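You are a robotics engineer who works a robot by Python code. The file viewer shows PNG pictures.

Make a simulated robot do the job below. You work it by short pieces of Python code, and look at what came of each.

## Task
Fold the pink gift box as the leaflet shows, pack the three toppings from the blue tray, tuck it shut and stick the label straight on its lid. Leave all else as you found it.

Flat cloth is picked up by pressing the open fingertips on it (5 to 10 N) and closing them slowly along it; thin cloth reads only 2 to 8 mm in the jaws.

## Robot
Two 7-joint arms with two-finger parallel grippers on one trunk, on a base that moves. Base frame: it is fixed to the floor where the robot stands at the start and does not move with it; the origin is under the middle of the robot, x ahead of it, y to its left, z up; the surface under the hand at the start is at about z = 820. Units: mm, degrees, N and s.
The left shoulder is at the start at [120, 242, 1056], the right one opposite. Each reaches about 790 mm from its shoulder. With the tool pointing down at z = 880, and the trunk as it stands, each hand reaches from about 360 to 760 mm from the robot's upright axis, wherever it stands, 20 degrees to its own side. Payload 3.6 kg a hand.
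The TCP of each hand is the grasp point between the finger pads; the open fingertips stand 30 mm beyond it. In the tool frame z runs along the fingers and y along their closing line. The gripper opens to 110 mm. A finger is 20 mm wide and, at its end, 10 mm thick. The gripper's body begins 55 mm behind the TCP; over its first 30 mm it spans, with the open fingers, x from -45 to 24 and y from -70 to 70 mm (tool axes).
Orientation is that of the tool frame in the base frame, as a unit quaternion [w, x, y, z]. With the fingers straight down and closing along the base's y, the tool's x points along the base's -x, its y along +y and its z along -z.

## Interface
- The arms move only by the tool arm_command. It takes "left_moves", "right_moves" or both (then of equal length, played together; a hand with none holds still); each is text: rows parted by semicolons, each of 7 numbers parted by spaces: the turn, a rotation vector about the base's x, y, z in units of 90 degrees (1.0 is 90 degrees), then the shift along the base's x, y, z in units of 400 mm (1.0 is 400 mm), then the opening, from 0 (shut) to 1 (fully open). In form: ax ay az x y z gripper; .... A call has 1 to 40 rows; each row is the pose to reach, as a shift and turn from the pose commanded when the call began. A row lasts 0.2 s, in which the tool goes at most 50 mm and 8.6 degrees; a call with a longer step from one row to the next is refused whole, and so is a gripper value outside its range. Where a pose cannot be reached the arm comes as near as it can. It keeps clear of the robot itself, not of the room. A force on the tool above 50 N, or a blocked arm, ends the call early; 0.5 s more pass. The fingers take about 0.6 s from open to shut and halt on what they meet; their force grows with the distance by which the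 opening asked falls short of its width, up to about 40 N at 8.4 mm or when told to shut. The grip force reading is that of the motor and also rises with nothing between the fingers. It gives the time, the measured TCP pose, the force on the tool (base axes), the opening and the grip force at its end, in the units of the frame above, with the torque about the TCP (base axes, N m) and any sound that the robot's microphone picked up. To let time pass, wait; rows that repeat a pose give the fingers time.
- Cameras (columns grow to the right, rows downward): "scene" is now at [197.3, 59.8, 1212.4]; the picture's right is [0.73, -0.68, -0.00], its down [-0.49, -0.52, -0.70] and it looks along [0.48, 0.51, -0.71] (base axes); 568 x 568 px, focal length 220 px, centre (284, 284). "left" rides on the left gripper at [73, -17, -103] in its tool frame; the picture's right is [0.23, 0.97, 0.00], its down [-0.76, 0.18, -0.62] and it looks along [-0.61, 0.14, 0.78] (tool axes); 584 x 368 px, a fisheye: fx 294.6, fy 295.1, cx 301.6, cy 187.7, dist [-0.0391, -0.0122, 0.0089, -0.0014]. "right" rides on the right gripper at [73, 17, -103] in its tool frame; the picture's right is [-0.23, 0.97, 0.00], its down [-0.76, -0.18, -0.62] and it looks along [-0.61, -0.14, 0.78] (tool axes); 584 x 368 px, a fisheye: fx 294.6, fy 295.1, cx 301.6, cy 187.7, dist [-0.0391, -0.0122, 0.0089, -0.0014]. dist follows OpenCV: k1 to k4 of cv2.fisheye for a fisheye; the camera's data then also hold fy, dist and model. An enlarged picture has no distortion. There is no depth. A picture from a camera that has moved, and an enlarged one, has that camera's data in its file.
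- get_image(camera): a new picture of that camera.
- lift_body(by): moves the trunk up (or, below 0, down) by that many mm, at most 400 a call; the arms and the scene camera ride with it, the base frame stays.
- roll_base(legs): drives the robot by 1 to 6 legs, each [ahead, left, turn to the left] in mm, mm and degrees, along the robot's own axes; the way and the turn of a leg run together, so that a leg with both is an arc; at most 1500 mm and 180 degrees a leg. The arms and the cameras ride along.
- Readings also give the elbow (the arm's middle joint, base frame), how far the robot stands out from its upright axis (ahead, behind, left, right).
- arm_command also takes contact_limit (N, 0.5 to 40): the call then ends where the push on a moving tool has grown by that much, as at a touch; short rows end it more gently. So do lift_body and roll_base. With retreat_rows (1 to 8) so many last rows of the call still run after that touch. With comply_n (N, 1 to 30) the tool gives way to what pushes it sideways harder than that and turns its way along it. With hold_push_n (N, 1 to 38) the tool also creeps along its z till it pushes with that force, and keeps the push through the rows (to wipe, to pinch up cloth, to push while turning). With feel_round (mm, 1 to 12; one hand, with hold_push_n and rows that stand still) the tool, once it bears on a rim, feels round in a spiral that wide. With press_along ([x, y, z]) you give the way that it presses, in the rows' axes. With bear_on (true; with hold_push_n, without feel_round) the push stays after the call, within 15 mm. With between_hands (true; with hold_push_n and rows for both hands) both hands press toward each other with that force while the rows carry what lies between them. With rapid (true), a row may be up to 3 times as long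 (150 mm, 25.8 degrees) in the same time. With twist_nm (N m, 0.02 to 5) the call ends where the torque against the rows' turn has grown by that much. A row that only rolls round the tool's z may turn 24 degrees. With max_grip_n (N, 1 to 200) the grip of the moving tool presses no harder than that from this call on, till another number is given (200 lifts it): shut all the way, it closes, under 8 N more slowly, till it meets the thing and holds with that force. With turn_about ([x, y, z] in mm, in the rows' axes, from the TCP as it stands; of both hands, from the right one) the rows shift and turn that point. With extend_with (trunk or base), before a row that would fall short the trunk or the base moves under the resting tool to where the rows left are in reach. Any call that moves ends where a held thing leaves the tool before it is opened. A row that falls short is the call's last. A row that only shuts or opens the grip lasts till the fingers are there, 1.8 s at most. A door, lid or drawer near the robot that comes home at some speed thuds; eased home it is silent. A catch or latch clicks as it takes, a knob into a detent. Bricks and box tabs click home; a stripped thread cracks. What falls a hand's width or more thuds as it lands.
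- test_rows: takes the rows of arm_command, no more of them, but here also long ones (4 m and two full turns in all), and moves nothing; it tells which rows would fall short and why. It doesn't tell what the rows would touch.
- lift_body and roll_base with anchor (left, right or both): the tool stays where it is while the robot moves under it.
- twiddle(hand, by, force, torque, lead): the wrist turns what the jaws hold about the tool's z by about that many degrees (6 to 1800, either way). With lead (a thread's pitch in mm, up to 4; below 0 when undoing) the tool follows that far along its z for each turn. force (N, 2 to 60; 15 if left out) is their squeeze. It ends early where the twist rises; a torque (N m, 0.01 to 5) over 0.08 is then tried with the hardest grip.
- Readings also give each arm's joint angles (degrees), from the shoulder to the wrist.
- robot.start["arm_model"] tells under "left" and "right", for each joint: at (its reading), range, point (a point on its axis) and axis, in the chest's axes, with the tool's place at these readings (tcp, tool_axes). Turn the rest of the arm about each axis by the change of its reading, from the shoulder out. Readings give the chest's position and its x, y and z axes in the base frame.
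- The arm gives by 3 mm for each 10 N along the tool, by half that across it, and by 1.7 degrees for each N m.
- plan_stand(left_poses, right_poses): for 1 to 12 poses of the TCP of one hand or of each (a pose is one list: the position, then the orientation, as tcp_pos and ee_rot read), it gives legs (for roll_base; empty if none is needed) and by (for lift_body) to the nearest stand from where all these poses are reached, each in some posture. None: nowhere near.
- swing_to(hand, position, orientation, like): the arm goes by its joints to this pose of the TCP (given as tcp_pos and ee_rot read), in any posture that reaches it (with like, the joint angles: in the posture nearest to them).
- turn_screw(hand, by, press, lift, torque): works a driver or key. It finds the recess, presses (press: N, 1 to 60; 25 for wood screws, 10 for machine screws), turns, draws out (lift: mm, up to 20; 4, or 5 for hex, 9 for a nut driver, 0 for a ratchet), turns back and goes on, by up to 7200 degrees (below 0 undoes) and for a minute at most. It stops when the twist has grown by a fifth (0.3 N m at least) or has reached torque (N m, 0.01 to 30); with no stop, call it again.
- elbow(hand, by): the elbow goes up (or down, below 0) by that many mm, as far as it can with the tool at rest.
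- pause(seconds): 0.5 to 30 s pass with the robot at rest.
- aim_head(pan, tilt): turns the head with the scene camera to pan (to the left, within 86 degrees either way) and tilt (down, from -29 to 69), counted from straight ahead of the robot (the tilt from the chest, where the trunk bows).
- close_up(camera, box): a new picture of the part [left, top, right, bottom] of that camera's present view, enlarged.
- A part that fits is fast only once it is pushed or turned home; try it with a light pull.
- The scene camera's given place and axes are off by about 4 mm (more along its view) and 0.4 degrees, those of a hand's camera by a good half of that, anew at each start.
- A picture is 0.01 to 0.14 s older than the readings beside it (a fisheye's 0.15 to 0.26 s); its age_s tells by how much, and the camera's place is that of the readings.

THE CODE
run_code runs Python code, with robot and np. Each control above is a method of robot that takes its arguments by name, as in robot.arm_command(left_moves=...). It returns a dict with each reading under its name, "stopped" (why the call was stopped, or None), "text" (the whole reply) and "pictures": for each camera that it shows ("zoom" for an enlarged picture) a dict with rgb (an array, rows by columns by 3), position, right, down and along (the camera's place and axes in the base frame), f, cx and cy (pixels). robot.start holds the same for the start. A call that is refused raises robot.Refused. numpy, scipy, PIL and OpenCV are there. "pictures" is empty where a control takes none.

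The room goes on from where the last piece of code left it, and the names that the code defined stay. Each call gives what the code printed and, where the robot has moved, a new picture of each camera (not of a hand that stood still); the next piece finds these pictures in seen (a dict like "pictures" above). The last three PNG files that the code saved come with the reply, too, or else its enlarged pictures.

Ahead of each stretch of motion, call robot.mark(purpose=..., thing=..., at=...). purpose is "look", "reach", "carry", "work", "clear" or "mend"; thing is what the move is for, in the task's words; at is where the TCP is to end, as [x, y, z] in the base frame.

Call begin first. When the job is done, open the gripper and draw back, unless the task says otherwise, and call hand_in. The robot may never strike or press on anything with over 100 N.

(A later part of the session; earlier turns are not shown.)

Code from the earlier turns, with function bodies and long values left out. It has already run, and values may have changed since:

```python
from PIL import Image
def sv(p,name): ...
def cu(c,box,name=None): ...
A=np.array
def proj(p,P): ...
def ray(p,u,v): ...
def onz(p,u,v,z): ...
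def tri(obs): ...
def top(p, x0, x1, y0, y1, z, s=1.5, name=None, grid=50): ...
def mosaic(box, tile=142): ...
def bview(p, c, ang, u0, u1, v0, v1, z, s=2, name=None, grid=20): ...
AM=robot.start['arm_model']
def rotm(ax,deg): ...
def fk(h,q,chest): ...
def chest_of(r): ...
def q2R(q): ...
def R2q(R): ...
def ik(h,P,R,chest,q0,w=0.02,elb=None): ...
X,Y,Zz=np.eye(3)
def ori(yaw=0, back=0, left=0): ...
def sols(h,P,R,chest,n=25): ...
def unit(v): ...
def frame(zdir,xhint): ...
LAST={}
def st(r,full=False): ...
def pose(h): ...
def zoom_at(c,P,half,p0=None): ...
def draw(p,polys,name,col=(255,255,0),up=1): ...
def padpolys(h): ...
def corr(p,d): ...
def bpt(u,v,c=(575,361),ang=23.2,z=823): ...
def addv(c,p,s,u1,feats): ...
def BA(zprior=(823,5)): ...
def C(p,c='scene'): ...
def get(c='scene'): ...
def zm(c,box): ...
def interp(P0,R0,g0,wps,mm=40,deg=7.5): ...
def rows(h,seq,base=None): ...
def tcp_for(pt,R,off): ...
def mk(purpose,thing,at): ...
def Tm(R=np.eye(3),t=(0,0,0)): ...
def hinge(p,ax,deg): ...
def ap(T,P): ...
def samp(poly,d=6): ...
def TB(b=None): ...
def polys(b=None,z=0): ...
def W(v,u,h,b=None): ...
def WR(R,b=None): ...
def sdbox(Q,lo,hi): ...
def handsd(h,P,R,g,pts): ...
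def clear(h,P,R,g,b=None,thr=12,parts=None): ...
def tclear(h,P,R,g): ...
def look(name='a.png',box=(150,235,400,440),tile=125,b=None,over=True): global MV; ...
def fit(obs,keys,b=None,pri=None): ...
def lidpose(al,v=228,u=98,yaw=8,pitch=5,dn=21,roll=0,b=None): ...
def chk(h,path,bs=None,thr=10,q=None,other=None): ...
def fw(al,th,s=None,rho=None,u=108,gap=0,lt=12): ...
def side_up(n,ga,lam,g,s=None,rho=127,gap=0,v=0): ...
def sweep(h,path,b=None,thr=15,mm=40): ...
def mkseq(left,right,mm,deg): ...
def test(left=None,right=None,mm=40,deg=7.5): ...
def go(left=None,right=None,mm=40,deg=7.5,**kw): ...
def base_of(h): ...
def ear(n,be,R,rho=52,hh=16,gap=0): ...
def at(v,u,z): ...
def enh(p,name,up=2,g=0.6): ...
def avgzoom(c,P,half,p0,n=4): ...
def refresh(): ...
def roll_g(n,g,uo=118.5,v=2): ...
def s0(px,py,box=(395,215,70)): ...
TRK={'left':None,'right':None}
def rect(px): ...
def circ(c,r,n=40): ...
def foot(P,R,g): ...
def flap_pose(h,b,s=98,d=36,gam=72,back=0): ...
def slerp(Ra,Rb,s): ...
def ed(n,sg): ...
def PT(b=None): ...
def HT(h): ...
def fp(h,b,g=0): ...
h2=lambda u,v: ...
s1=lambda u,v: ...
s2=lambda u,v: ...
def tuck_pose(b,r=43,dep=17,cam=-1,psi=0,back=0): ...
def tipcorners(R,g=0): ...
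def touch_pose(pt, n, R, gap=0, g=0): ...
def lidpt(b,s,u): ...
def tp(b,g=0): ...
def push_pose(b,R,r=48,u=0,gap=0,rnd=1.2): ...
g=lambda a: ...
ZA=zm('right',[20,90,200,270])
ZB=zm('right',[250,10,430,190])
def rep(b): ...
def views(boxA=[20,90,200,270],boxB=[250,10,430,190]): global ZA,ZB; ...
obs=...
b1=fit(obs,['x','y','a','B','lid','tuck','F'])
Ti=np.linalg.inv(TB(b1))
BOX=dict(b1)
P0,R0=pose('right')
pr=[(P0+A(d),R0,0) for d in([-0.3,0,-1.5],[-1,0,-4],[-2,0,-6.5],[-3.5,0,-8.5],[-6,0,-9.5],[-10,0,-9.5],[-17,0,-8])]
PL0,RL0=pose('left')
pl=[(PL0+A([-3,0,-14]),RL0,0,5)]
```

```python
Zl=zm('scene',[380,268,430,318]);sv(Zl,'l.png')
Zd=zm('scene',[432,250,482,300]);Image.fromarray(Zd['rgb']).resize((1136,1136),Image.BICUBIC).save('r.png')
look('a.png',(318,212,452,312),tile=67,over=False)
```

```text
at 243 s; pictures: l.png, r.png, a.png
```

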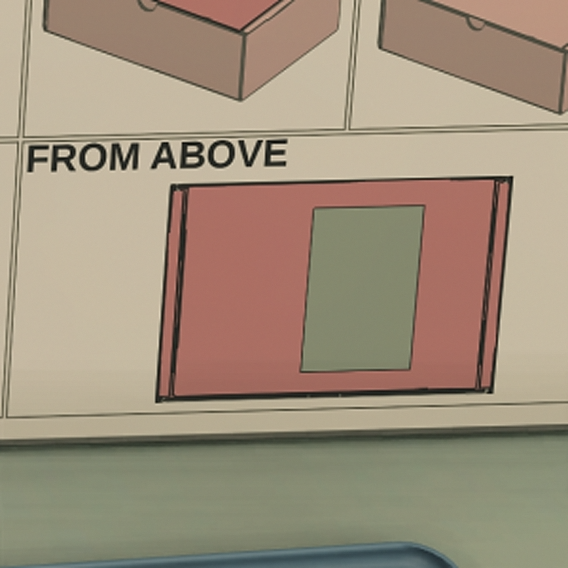

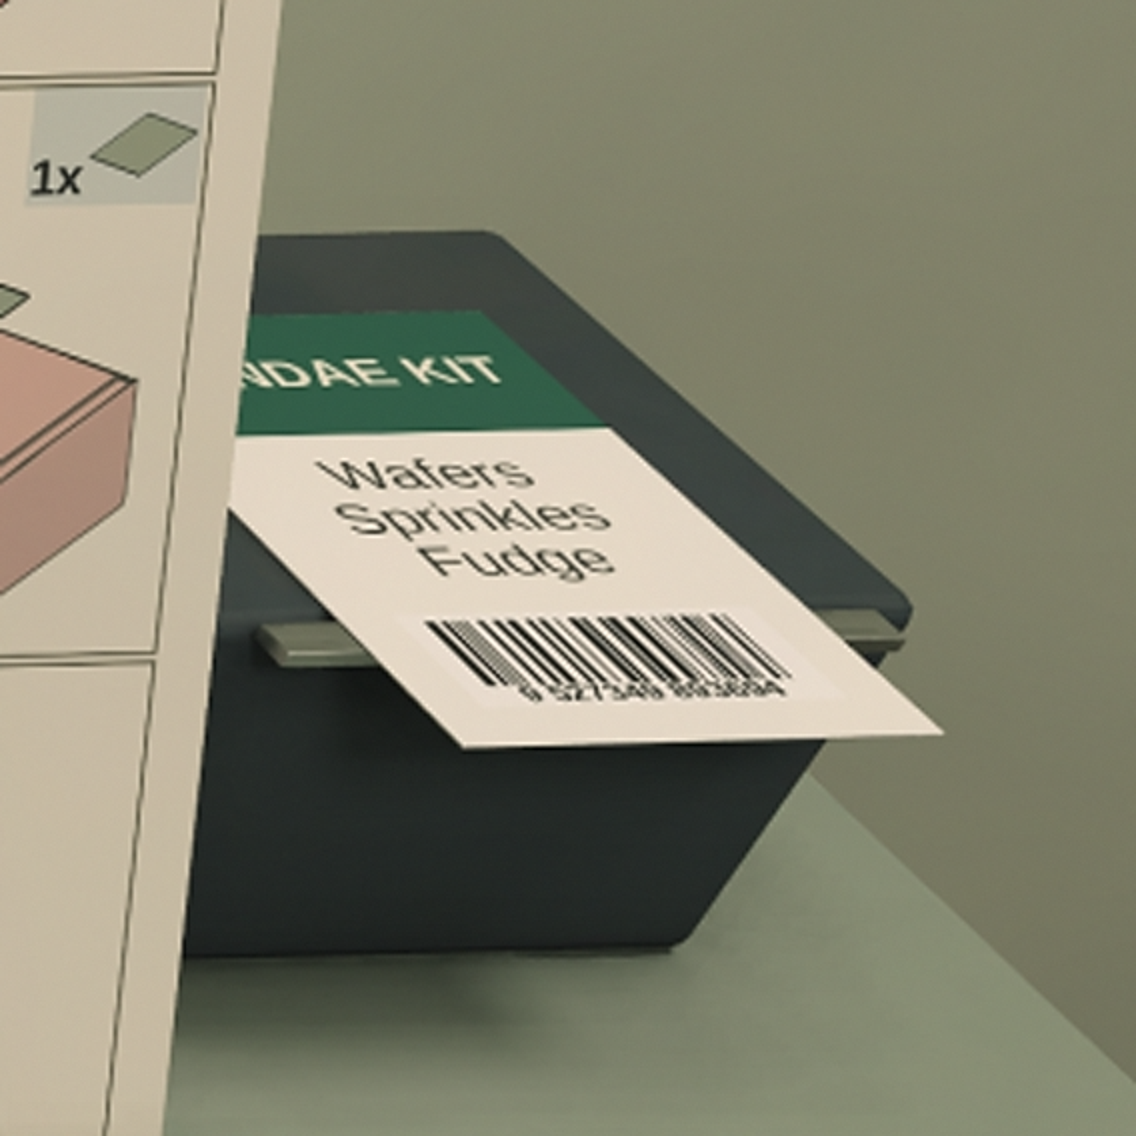

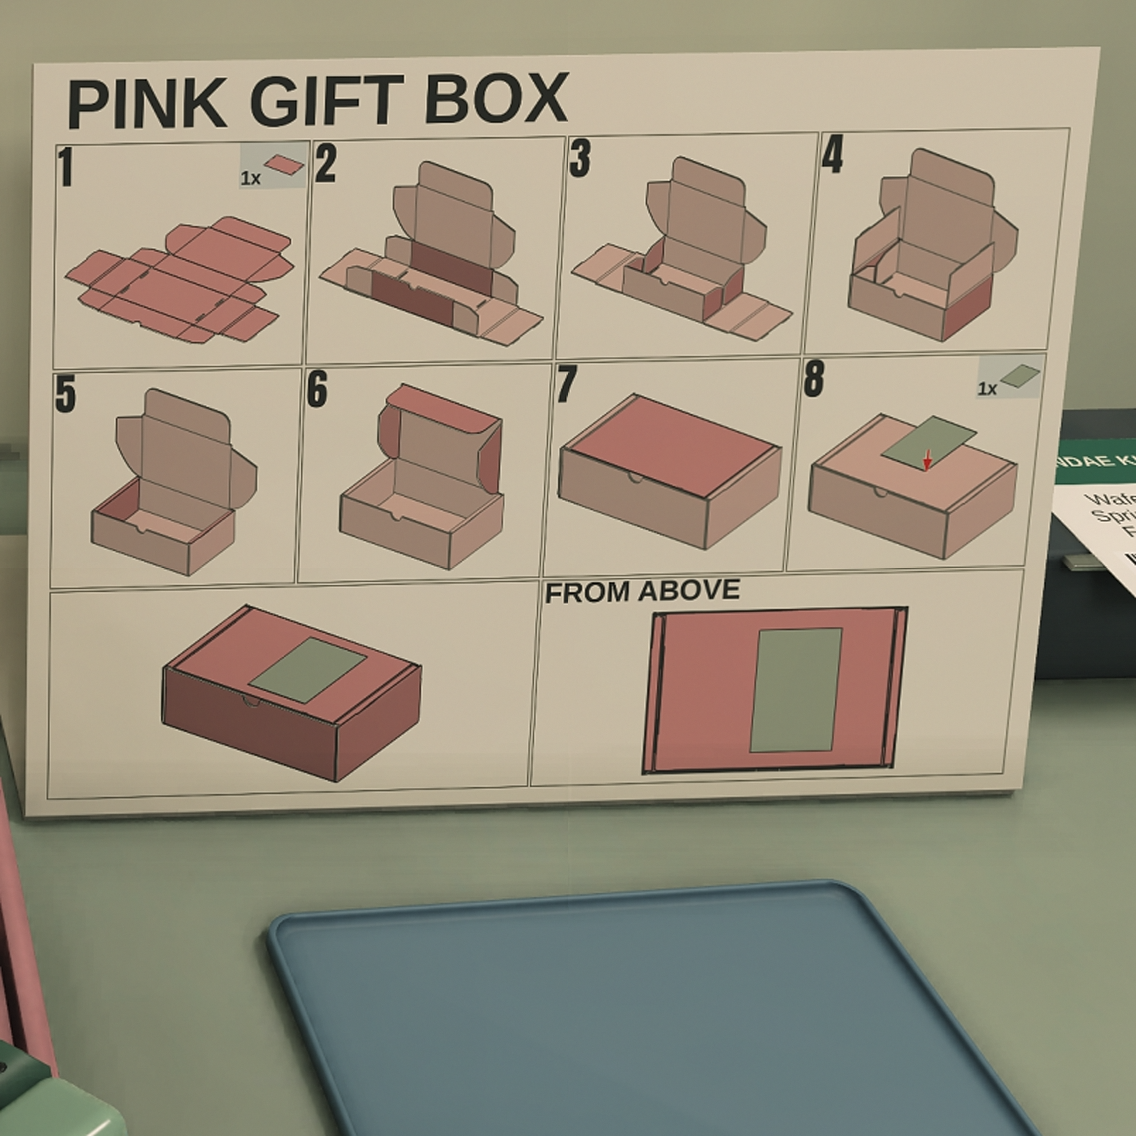

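```python
import cv2
Hh=cv2.getPerspectiveTransform(np.float32([(171,184),(513,176),(492,393),(156,402)]),np.float32([(75.5,117),(75.5,-117),(-75.5,-117),(-75.5,117)]))
LQ=cv2.perspectiveTransform(np.float32([[(314,208),(425,205),(411,369),(300,372)]]),Hh)[0];print(LQ,LQ.mean(0))
print([np.round(onz(Zd,u/2,v/2,896),1) for u,v in((463,747),(943,732),(483,311))])
RH=ori(0,90,0);print(RH)
cp,cR=chest_of(LAST)
Ppick=A([731,-431,896.]);Pplace=A([580-56+18-30,184,915.])
for yaw in(0,15,25):
  for yb,dz,dx in((60,0,0),(60,-100,0),(100,-100,0),(20,0,0),(0,-60,0),(120,-160,0)):
    ch=(cp+A([dx,yb-197,dz]),cR);o=[]
    for P,R in((Ppick,rotm(Zz,yaw)@RH),(Pplace,rotm(Zz,yaw)@ori(0,81,0))):
        q,e=ik('right',P,R,ch,[25,10,-20,80,20,-20,0],w=0.05);J=fk('right',q,ch)[2]
        o.append((np.round(q).astype(int).tolist(),round(e),np.round(J[3]).tolist()))
    print(yaw,yb,dz,o)
```

```text
[[ 56.7833    17.951065]
 [ 57.02798  -58.212807]
 [-56.976868 -58.718372]
 [-57.027817  18.485088]] [ -0.04835129 -20.123756  ]
[array([ 742.5, -393.7,  896. ]), array([ 745.7, -469.8,  896. ]), array([ 859.3, -466.8,  896. ])]
[[-2.22044605e-16  0.00000000e+00  1.00000000e+00]
 [ 0.00000000e+00  1.00000000e+00  0.00000000e+00]
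 [-1.00000000e+00  0.00000000e+00 -2.22044605e-16]]
0 60 0 [([59, 27, -39, 11, 3, 36, 27], 22, [303.0, -303.0, 1058.0]), ([21, -21, -50, 71, -60, -64, 93], 0, [149.0, -47.0, 945.0])]
0 60 -100 [([57, 40, -44, 40, 17, 17, 32], 0, [269.0, -364.0, 970.0]), ([26, -21, -53, 86, -41, -76, 79], 0, [172.0, -45.0, 855.0])]
0 100 -100 [([65, 36, -49, 20, 1, 31, 42], 1, [298.0, -306.0, 993.0]), ([17, -21, -45, 95, -47, -66, 67], 0, [134.0, -8.0, 841.0])]
0 20 0 [([59, 24, -37, 12, 4, 36, 22], 9, [307.0, -328.0, 1052.0]), ([37, -21, -70, 59, -36, -82, 111], 1, [212.0, -82.0, 977.0])]
0 0 -60 [([49, 32, -31, 45, 20, 13, 17], 0, [264.0, -391.0, 970.0]), ([51, -21, -81, 65, -10, -98, 116], 1, [261.0, -100.0, 957.0])]
0 120 -160 [([62, 25, 29, 32, 89, -42, -77], 1, [305.0, -264.0, 921.0]), ([21, -21, -44, 104, -35, -75, 58], 0, [153.0, 12.0, 786.0])]
15 60 0 [([60, 31, -50, 11, -9, 46, 40], 42, [299.0, -319.0, 1065.0]), ([12, -21, -38, 81, -60, -33, 63], 0, [109.0, -50.0, 934.0])]
15 60 -100 [([69, 34, -58, 12, -12, 50, 49], 7, [310.0, -334.0, 1003.0]), ([17, -21, -43, 95, -35, -52, 49], 0, [133.0, -49.0, 840.0])]
15 100 -100 [([70, 37, -63, 12, -8, 49, 51], 24, [305.0, -306.0, 1008.0]), ([11, -21, -36, 103, -29, -47, 35], 0, [107.0, -11.0, 833.0])]
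15 20 0 [([60, 28, -49, 11, -8, 46, 37], 28, [304.0, -345.0, 1060.0]), ([20, -21, -47, 72, -60, -44, 79], 0, [145.0, -87.0, 944.0])]
15 0 -60 [([62, 32, -53, 22, -5, 42, 42], 1, [298.0, -386.0, 1011.0]), ([27, -21, -54, 77, -43, -57, 76], 0, [177.0, -105.0, 897.0])]
15 120 -160 [([73, 32, 31, 12, 95, -59, -85], 18, [307.0, -297.0, 975.0]), ([16, -21, -36, 112, -18, -60, 31], 0, [130.0, 9.0, 778.0])]
25 60 0 [([62, 33, -57, 11, -12, 53, 44], 59, [297.0, -327.0, 1070.0]), ([9, -21, -31, 85, -31, -21, 25], 0, [99.0, -53.0, 932.0])]
25 60 -100 [([70, 36, -62, 11, -17, 58, 51], 26, [309.0, -340.0, 1008.0]), ([14, -21, -37, 99, -17, -44, 24], 0, [123.0, -51.0, 837.0])]
25 100 -100 [([71, 38, -63, 11, -16, 57, 53], 43, [302.0, -312.0, 1012.0]), ([10, -21, -31, 106, -6, -43, 10], 0, [103.0, -13.0, 832.0])]
25 20 0 [([62, 30, -58, 11, -10, 53, 41], 44, [302.0, -353.0, 1066.0]), ([15, -21, -39, 77, -49, -26, 52], 0, [127.0, -90.0, 938.0])]
25 0 -60 [([66, 30, -59, 12, -14, 56, 45], 16, [313.0, -375.0, 1025.0]), ([21, -21, -46, 82, -36, -40, 51], 0, [154.0, -108.0, 886.0])]
25 120 -160 [([73, 34, 20, 11, 105, -66, -81], 38, [304.0, -303.0, 979.0]), ([15, -21, -31, 114, 1, -59, 13], 0, [127.0, 7.0, 776.0])]
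at 243 s; pictures: none, as the robot has not moved
```

```python
rng=np.random.default_rng(0)
def best_ik(h,P,R,ch,n=12,qn=None):
    lo,hi=A(AM[h]['range']).T;res=[]
    for i in range(n):
        q0=A([40,20,-50,70,0,0,0])+rng.normal(size=7)*A([15,15,30,20,70,50,70])
        q,e=ik(h,P,R,ch,q0,w=0.02)
        if e<1: res.append((min((q-lo).min(),(hi-q).min()),q))
    res.sort(key=lambda x:-x[0]);return [np.round(q).astype(int).tolist() for m,q in res[:2]]
for roll in(90,-90):
  Rk=rotm(X,roll)@RH;print('roll',roll,'x_t',np.round(Rk[:,0]),'y_t',np.round(Rk[:,1]))
  for yb,dz in((60,-100),(30,-80),(197,0),(-130,0)):
    ch=(cp+A([0,yb-197,dz]),cR)
    print(yb,dz,best_ik('right',Ppick,Rk,ch),'|',best_ik('right',Pplace,rotm(Y,9)@Rk,ch))
  print(robot.plan_stand(right_poses=[list(Ppick)+list(R2q(Rk)),list(Pplace)+list(R2q(rotm(Y,9)@Rk))])['text'])
```

```text
roll 90 x_t [-0.  1. -0.] y_t [0. 0. 1.]
60 -100 [[65, 44, -70, 40, -114, -23, -68], [78, 44, -107, 40, -79, -35, -71]] | [[67, -8, -94, 86, 19, -117, -139], [50, -10, -76, 86, -7, -104, -162]]
30 -80 [[67, 43, -83, 43, -88, -28, -82], [65, 43, -76, 43, -95, -26, -82]] | [[48, -16, -76, 76, 107, 99, -41], [86, -20, -118, 76, 47, -116, -114]]
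197 0 [] | [[53, 15, -92, 98, 112, 102, -26], [68, 12, -111, 98, 15, -114, -122]]
-130 0 [[48, 21, -43, 44, 68, 24, 54], [48, 21, -42, 44, 67, 24, 54]] | []
legs: [[0.0, -75.0, 0.0]]
by: -300.0
roll -90 x_t [-0. -1. -0.] y_t [ 0.  0. -1.]
60 -100 [[77, 44, -103, 40, -81, -33, 109], [76, 45, -100, 40, -84, -32, 109]] | [[56, -9, -82, 86, 2, -109, 26], [53, -9, -79, 86, -3, -106, 22]]
30 -80 [[69, 43, -87, 43, -85, -30, 98], [63, 42, -71, 43, -99, -24, 98]] | [[56, -14, -85, 76, 1, -106, 29], [40, -18, -68, 76, -25, -91, 10]]
197 0 [] | [[41, 15, -78, 98, -17, -92, 24], [61, 14, -103, 98, 6, -109, 49]]
-130 0 [[51, 23, -53, 44, -88, -28, 65], [58, 26, -75, 44, -67, -38, 69]] | []
legs: [[0.0, -75.0, 0.0]]
by: -300.0
at 243 s; pictures: scene
```

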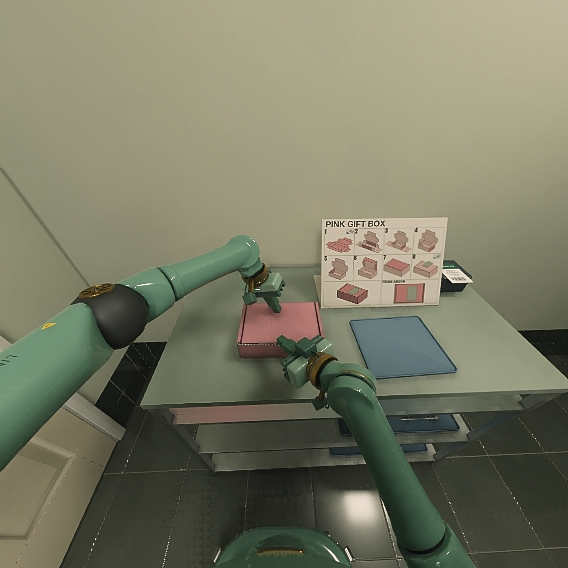

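```python
Rk=rotm(X,-90)@RH
TRK['left']=TRK['right']=None
PL0,RL0=pose('left');P0,R0=pose('right')
RLw=ori(-25,5,28)
pl=[(PL0+A([0,0,-3]),RL0,0,2),(PL0+A([0,0,-3]),RL0,0,1),(PL0+A([0,0,8]),RL0,0,2),(PL0+A([-5,25,50]),RL0,0),(A([585,340,1060]),slerp(RL0,RLw,0.6),0),(A([575,435,1105]),RLw,0)]
PRw=A([560,-190,1010.])
pr=[(P0+A([-8,-10,6]),R0,0,2),(A([465,120,960]),slerp(R0,Rk,0.2),6),(A([500,-30,995]),slerp(R0,Rk,0.65),18),(PRw,Rk,28)]
t=test(left=pl,right=pr,deg=8.2,mm=45)
if 'every row' in t:
    mk('clear','pink gift box lid',pl[-1][0])
    r=go(left=pl,right=pr,deg=8.2,mm=45)
    look('a.png',(225,290,340,370),tile=58,over=False)
```

```text
15 rows: every row is in reach
time_s: 247.4 | left_tcp_pos: [574.0, 435.1, 1098.5] | left_force: [-0.2, 0.2, 0.4] | left_opening: 0.0 | left_gripper_force: 27.8 | left_joint angles: [95.8, 46.1, -78.6, 78.1, 137.3, -97.7, 38.1] | right_tcp_pos: [560.8, -187.1, 1009.4] | right_force: [0.5, 0.0, 0.5] | right_opening: 28.1 | right_gripper_force: 0.0 | right_joint angles: [6.1, 40.4, -3.8, 108.5, -8.6, -21.2, -31.3] | stops so far: 1, the hardest at 87 N
    left off [-1.   0.1 -6.5] 0.6
    right off [ 0.8  2.9 -0.6] 0.3
at 247 s; pictures: scene, right, left, a.png
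```

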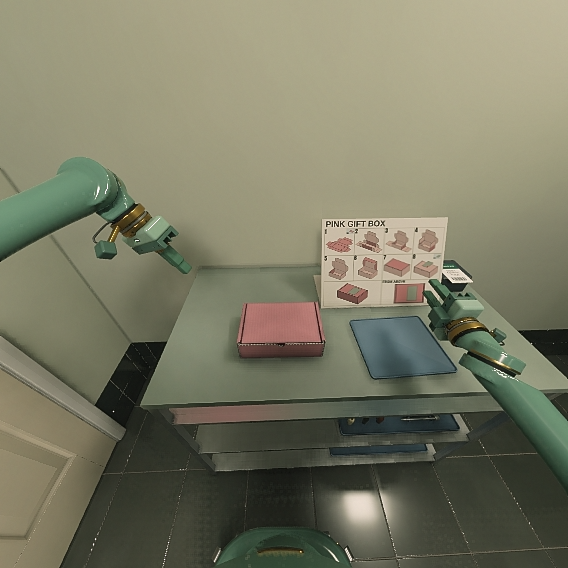

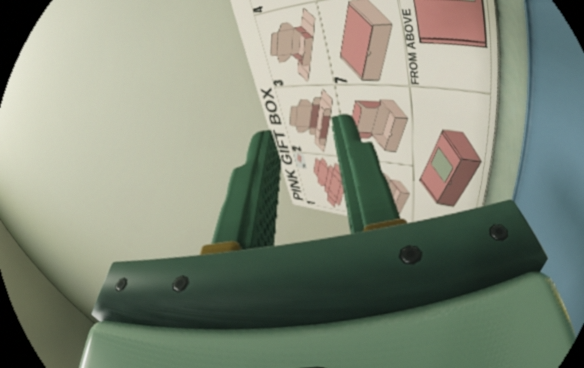

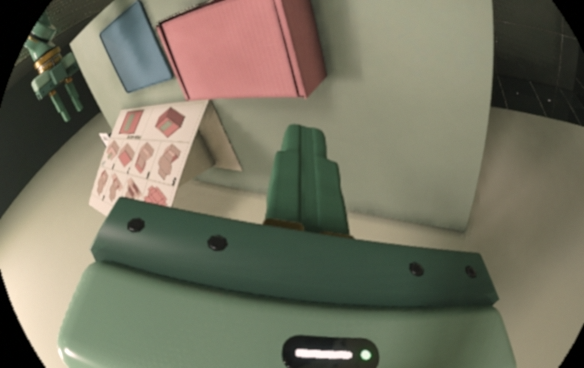

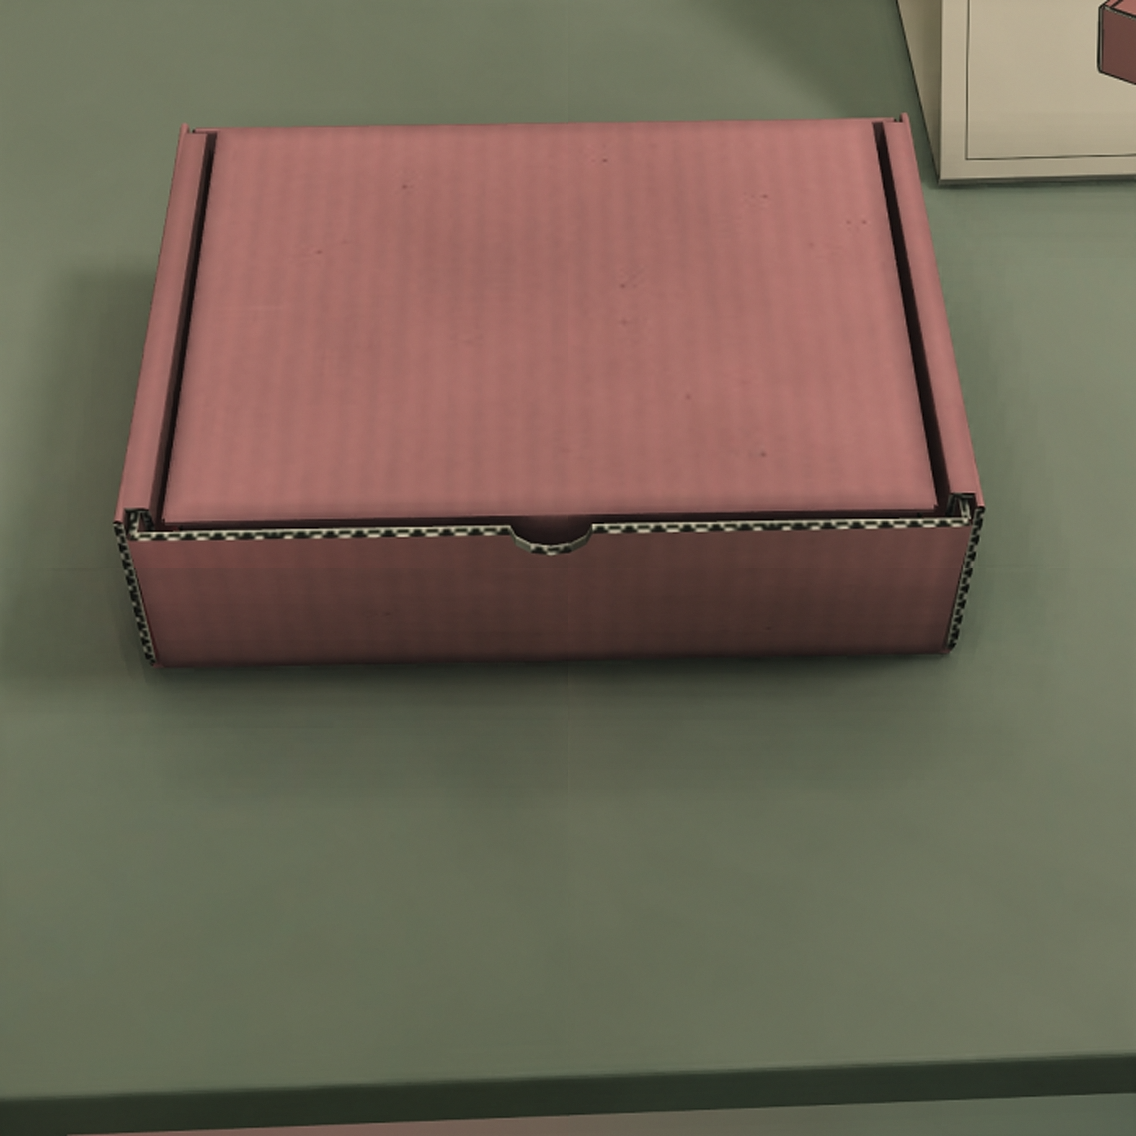

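```python
obs=[(MV,'SL',(75.5,188,-1.5),(184,127)),(MV,'SR',(75.5,-188,-1.5),(905,117)),(MV,'SL',(-75.5,188,-1.5),(118,524)),(MV,'SR',(-75.5,-188,-1.5),(980,508)),
(MV,'lid',(289.4,104.6,-1.5),(165,522)),(MV,'lid',(289.4,-104.6,-1.5),(936,508)),(MV,'B',(146.4,112.7,-1.5),(194,132)),(MV,'B',(146.4,-112.7,-1.5),(895,121)),(MV,'base',(-75.5,116,-1.5),(153,663)),(MV,'base',(-75.5,-116,-1.5),(951,652)),
(MV,'F',(-147.4,112.7,-1.5),(133,537)),(MV,'F',(-147.4,-112.7,-1.5),(967,522))]
BOX=fit(obs,['x','y','a','B','lid','F'],b=dict(BOX,lid=88,tuck=88));print('theta',180-BOX['B']-BOX['lid'])
Zd0=zm('scene',[432,250,482,300])
print(LAST['right_elbow'] if 'right_elbow' in LAST else [ (k,v) for k,v in LAST.items() if 'elbow' in k])
mk('reach','label',[731,-431,896])
r=st(robot.roll_base(legs=[[0,-137,0]]),True)
```

```text
{'x': 577.9, 'y': 202.6, 'a': 0.8, 'B': 91.7, 'lid': 89.8, 'F': 84.9} res [ 0.8 -1.2 -0.7 -1.3  0.6 -0.8 -0.2 -0.5 -0.3 -0.1 -0.1  0.1  0.1 -0.2
  0.1  0.1 -0.2  2.2 -0.1  1.1 -1.4 -0.3  1.4 -0.2]
theta -1.5371397843624806
[89.8, -240.2, 973.8]
time_s: 248.9 | left_tcp_pos: [574.3, 296.5, 1097.5] | left_ee_rot: [0.09, 0.199, 0.95, -0.225] | left_force: [0.4, 0.0, -0.1] | left_ft_torque: [-0.04, 0.03, 0.01] | left_opening: 0.0 | left_gripper_force: 27.9 | left_joint angles: [95.7, 46.2, -78.5, 78.0, 137.4, -97.6, 37.9] | left_elbow: [300.1, 508.3, 1217.2] | right_tcp_pos: [561.3, -327.4, 1010.1] | right_ee_rot: [-0.499, 0.5, -0.499, 0.502] | right_force: [-0.2, -0.3, -0.5] | right_ft_torque: [0.02, 0.0, 0.0] | right_opening: 28.1 | right_gripper_force: 0.1 | right_joint angles: [6.1, 40.4, -3.8, 108.5, -8.6, -21.1, -31.3] | right_elbow: [88.2, -382.2, 975.8] | trunk travel left (down, up): [-332.0, 431.0] | robot x, y, heading: [-0.4, 59.3, 0.0] | stands out: [616.0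, 271.0, 518.0, 514.0] | chest position: [44.0, 60.7, 1220.1] | chest axes: [[0.9927, -0.0024, -0.1206], [0.0022, 1.0, -0.0013], [0.1206, 0.001, 0.9927]] | head pan, tilt: [0.1, 40.0] | stops so far: 1, the hardest at 87 N
at 249 s; pictures: scene, right, left, 667_zoom.png
```

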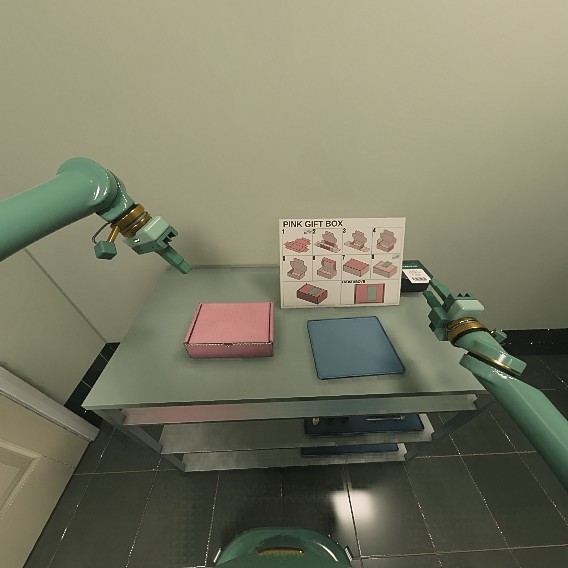

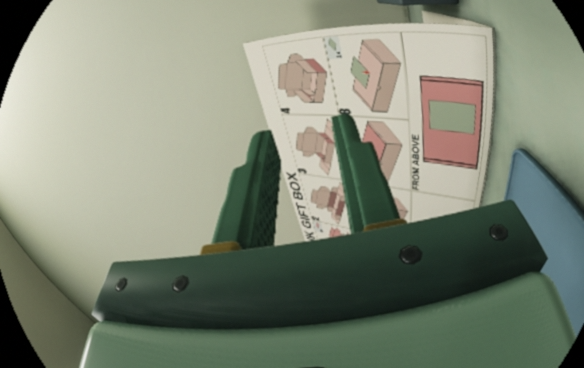

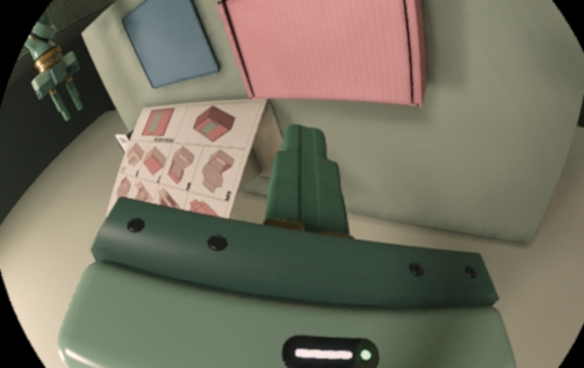

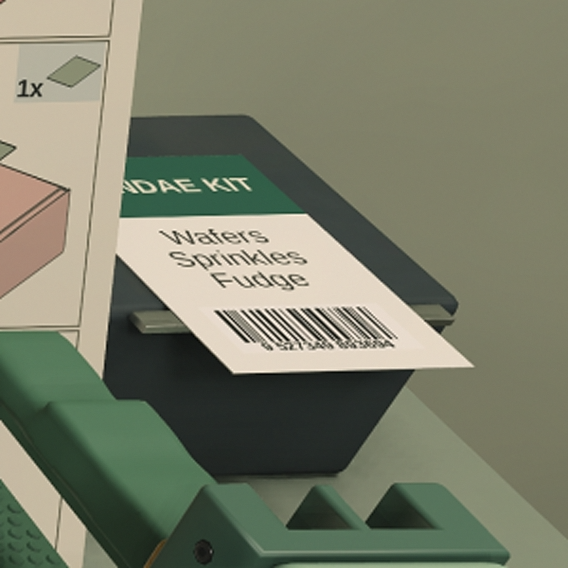

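```python
TRK['left']=TRK['right']=None
def axes(h,q,chest):
    m=AM[h];R=np.eye(3);ax=[]
    for i in range(7):
        ax.append(chest[1]@R@A(m['axis'][i]));R=R@rotm(m['axis'][i],q[i]-m['at'][i])
    return ax
chs=chest_of(LAST);q=LAST['right_joint angles'];J=fk('right',q,chs)[2];ax=axes('right',q,chs)
print(np.round(J[5]),np.round(ax[5],2),np.round(ax[4],2))
Zw=zm('scene',[420,280,568,428]);Zw2=zm('left',[0,0,130,130])
def ring(c,n,r):
    a=np.cross(n,[1,0,0]);a/=np.linalg.norm(a);b=np.cross(n,a);return A([c+r*(a*np.cos(t)+b*np.sin(t)) for t in np.linspace(0,6.283,30)])
sg=-np.sign(ax[5][2])
PL_=[ring(J[5]+sg*t*ax[5],ax[5],42) for t in(0,30,60)]
draw(Zw,PL_,'r.png',up=2);draw(Zw2,PL_,'l.png',up=2)
Zd1=zm('scene',[388,250,438,300]);Image.fromarray(Zd1['rgb']).resize((1136,1136),Image.BICUBIC).save('a.png')
```

```text
[ 370. -327. 1012.] [ 0.5  -0.45  0.74] [0.95 0.25 0.19]
at 249 s; pictures: r.png, l.png, a.png
```

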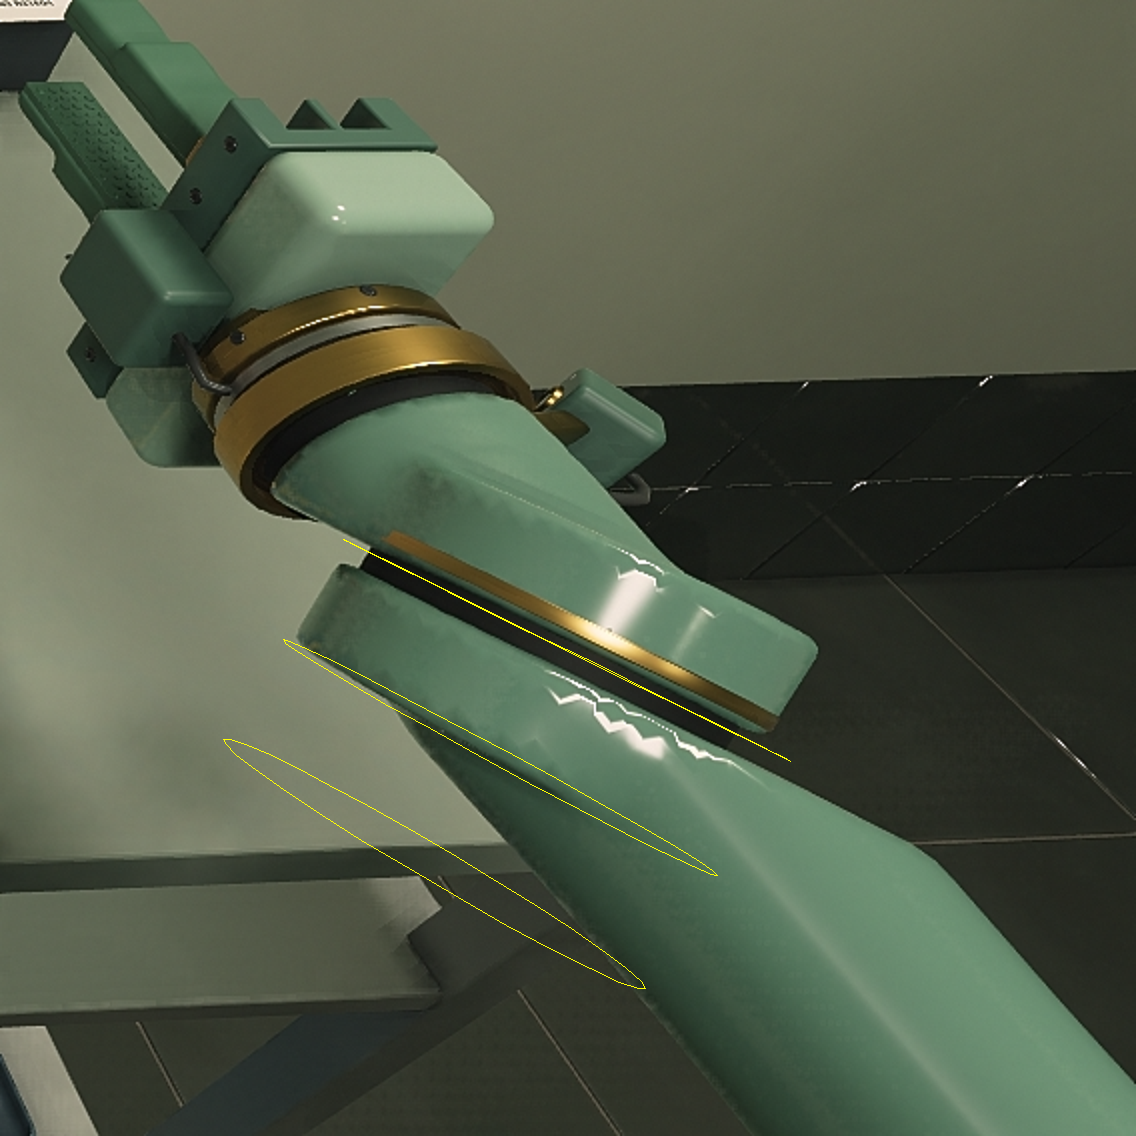

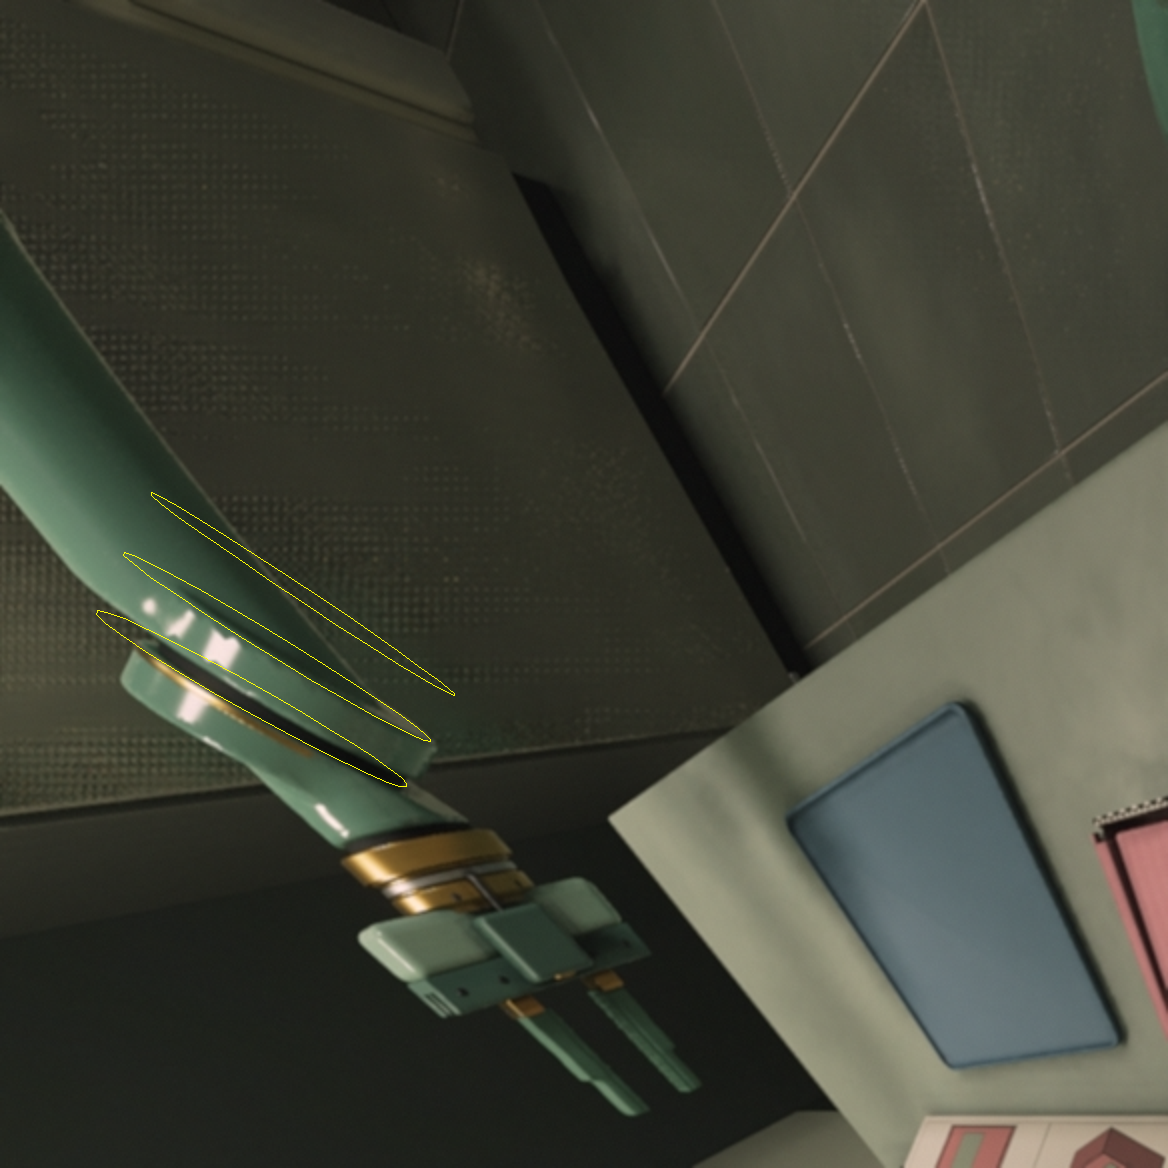

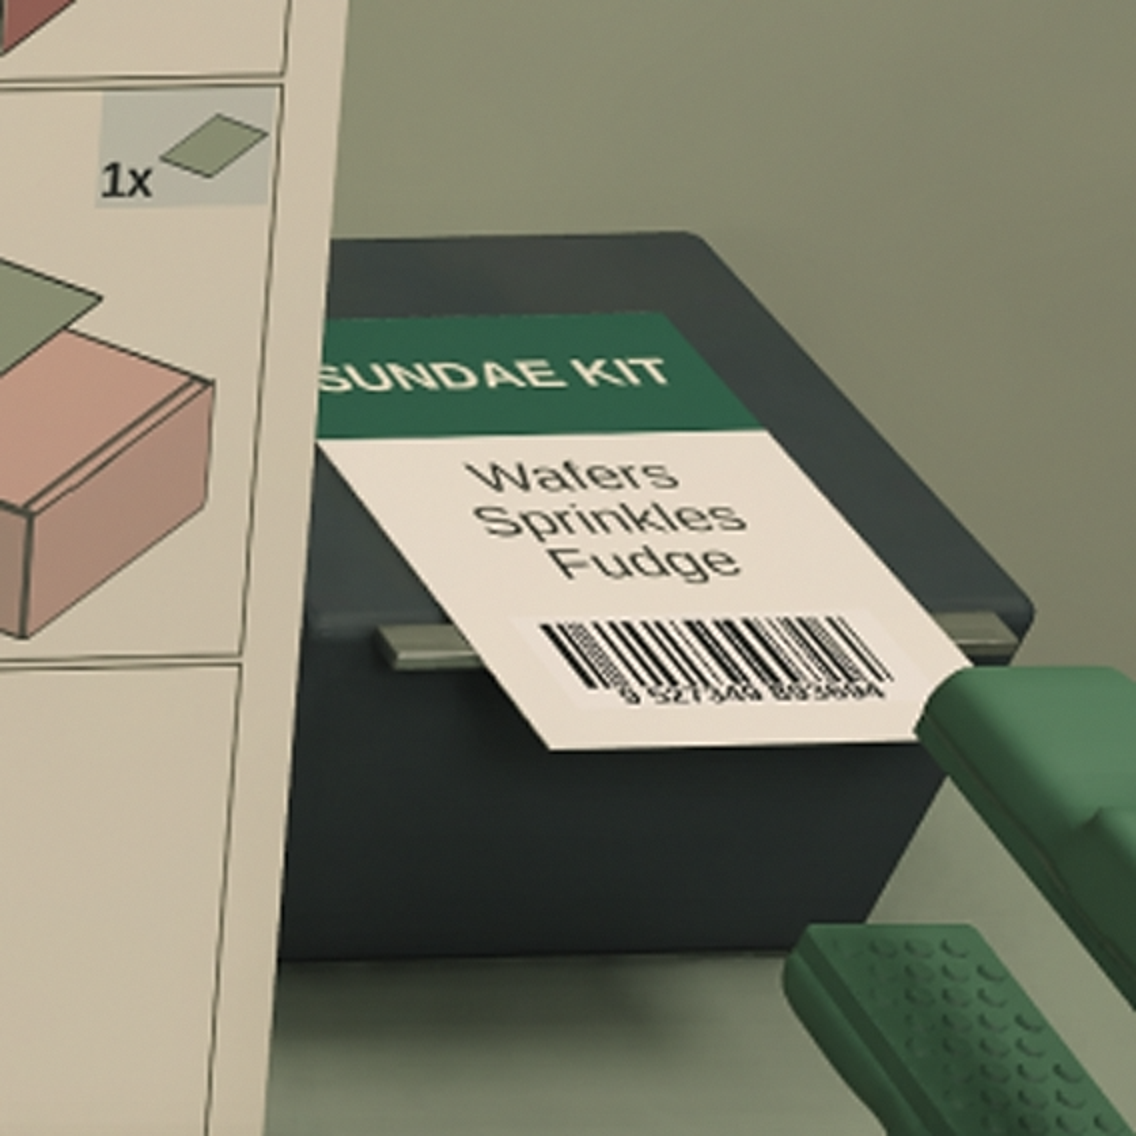

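```python
for nm,o in {'FL':[(Zd,*h2(463,747)),(Zd1,*h2(551,750))],'BR':[(Zd,*h2(483,311)),(Zd1,*h2(661,312))],'hdrR':[(Zd,*h2(611,429)),(Zd1,*h2(767,431))],'plateL':[(Zd,*h2(280,650)),(Zd1,*h2(394,653))]}.items():
    Xp,e=tri(o);print(nm,np.round(Xp,1),np.round(e,1),np.round(onz(o[1][0],o[1][1],o[1][2],896),1))
r=st(robot.lift_body(by=-100),True)
TRK['left']=TRK['right']=None
Rk2=rotm(Zz,1.7)@Rk
Ppre=A([680,-432.5,897.]);Pg=A([743.5+17-30,-431.5,896.])
P0,R0=pose('right')
way=[(A([620,-405,902]),Rk2,28),(Ppre,Rk2,28)]
test(right=way+[(Pg,Rk2,20)])
```

```text
FL [ 741.8 -393.   896.5] [0. 0.] [ 742.4 -393.5  896. ]
BR [ 854.2 -461.9  899.6] [0.1 0.1] [ 859.5 -465.9  896. ]
hdrR [ 823.2 -465.8  897.3] [0. 0.] [ 825.  -467.2  896. ]
plateL [ 769.2 -381.7  893.8] [0.1 0.1] [ 766.3 -379.7  896. ]
time_s: 250.7 | left_tcp_pos: [573.5, 295.5, 1000.3] | left_ee_rot: [0.093, 0.199, 0.949, -0.224] | left_force: [-0.7, 0.5, 0.3] | left_ft_torque: [0.0, 0.02, 0.02] | left_opening: 0.0 | left_gripper_force: 28.5 | left_joint angles: [92.8, 50.3, -66.7, 88.7, 134.1, -102.2, 46.1] | left_elbow: [316.1, 525.3, 1090.5] | right_tcp_pos: [560.3, -328.0, 911.4] | right_ee_rot: [-0.499, 0.5, -0.499, 0.501] | right_force: [-0.8, 0.8, 0.0] | right_ft_torque: [0.02, 0.01, 0.03] | right_opening: 28.1 | right_gripper_force: 0.1 | right_joint angles: [3.6, 41.5, 0.1, 114.7, -11.9, -21.9, -26.9] | right_elbow: [87.9, -385.8, 883.3] | trunk travel left (down, up): [-232.0, 531.0] | robot x, y, heading: [-0.5, 59.5, 0.0] | stands out: [615.0, 271.0, 539.0, 522.0] | chest position: [76.2, 60.4, 1122.3] | chest axes: [[0.9773, -0.0024, -0.2118], [0.0025, 1.0, 0.0], [0.2118, -0.0005, 0.9773]] | head pan, tilt: [0.1, 40.0] | stops so far: 1, the hardest at 87 N
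7 rows: every row is in reach
at 251 s; pictures: scene, right, left
```

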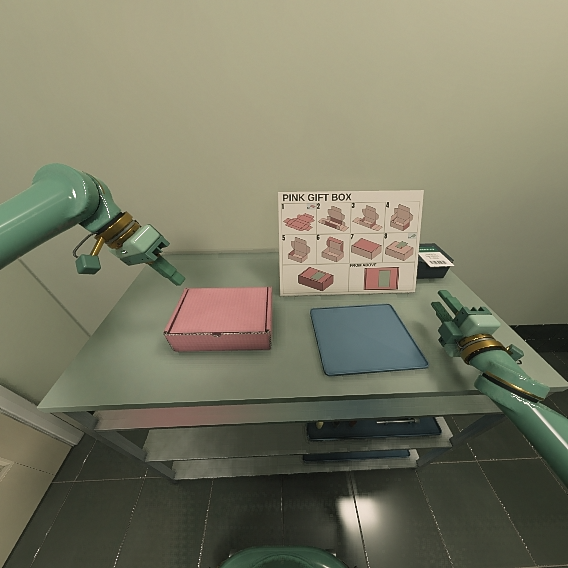

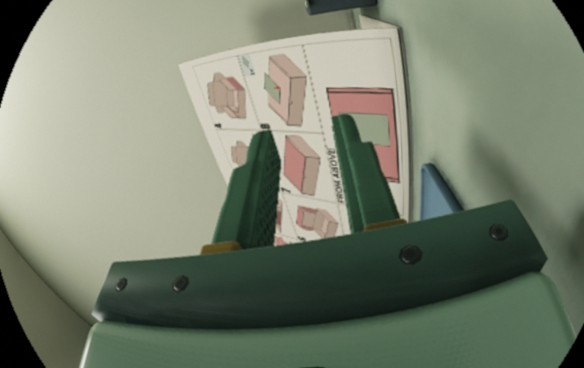

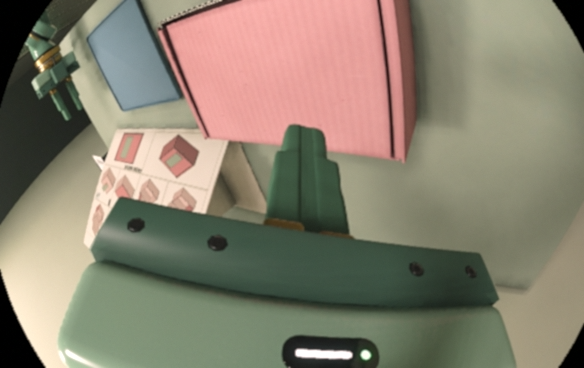

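```python
mk('reach','label',Pg)
r=go(right=way,mm=35)
p=get('right')
LBL=A([[742.4,-393.5,896],[744.8,-469.2,896],[858.5,-465.8,896],[856.1,-390.1,896]])
draw(p,[LBL],'r.png',up=2)
ZB=zm('right',[200,0,400,200]);draw(ZB,[LBL],'l.png',up=2)
Zd2=zm('scene',[405,232,465,292]);draw(Zd2,[LBL],'a.png',up=2)
```

```text
time_s: 252.1 | left_tcp_pos: [575.5, 294.3, 998.7] | left_force: [-0.2, -0.2, 0.6] | left_opening: 0.0 | right_tcp_pos: [681.0, -433.0, 895.7] | right_force: [0.2, 0.5, -0.1] | right_opening: 28.1 | right_gripper_force: 0.0 | right_joint angles: [34.8, 46.6, -16.6, 71.4, -14.1, 5.6, -30.0] | stops so far: 1, the hardest at 87 N
    right off [ 1.  -0.5 -1.3] 0.2
at 252 s; pictures: scene, right, r.png, l.png, a.png
```

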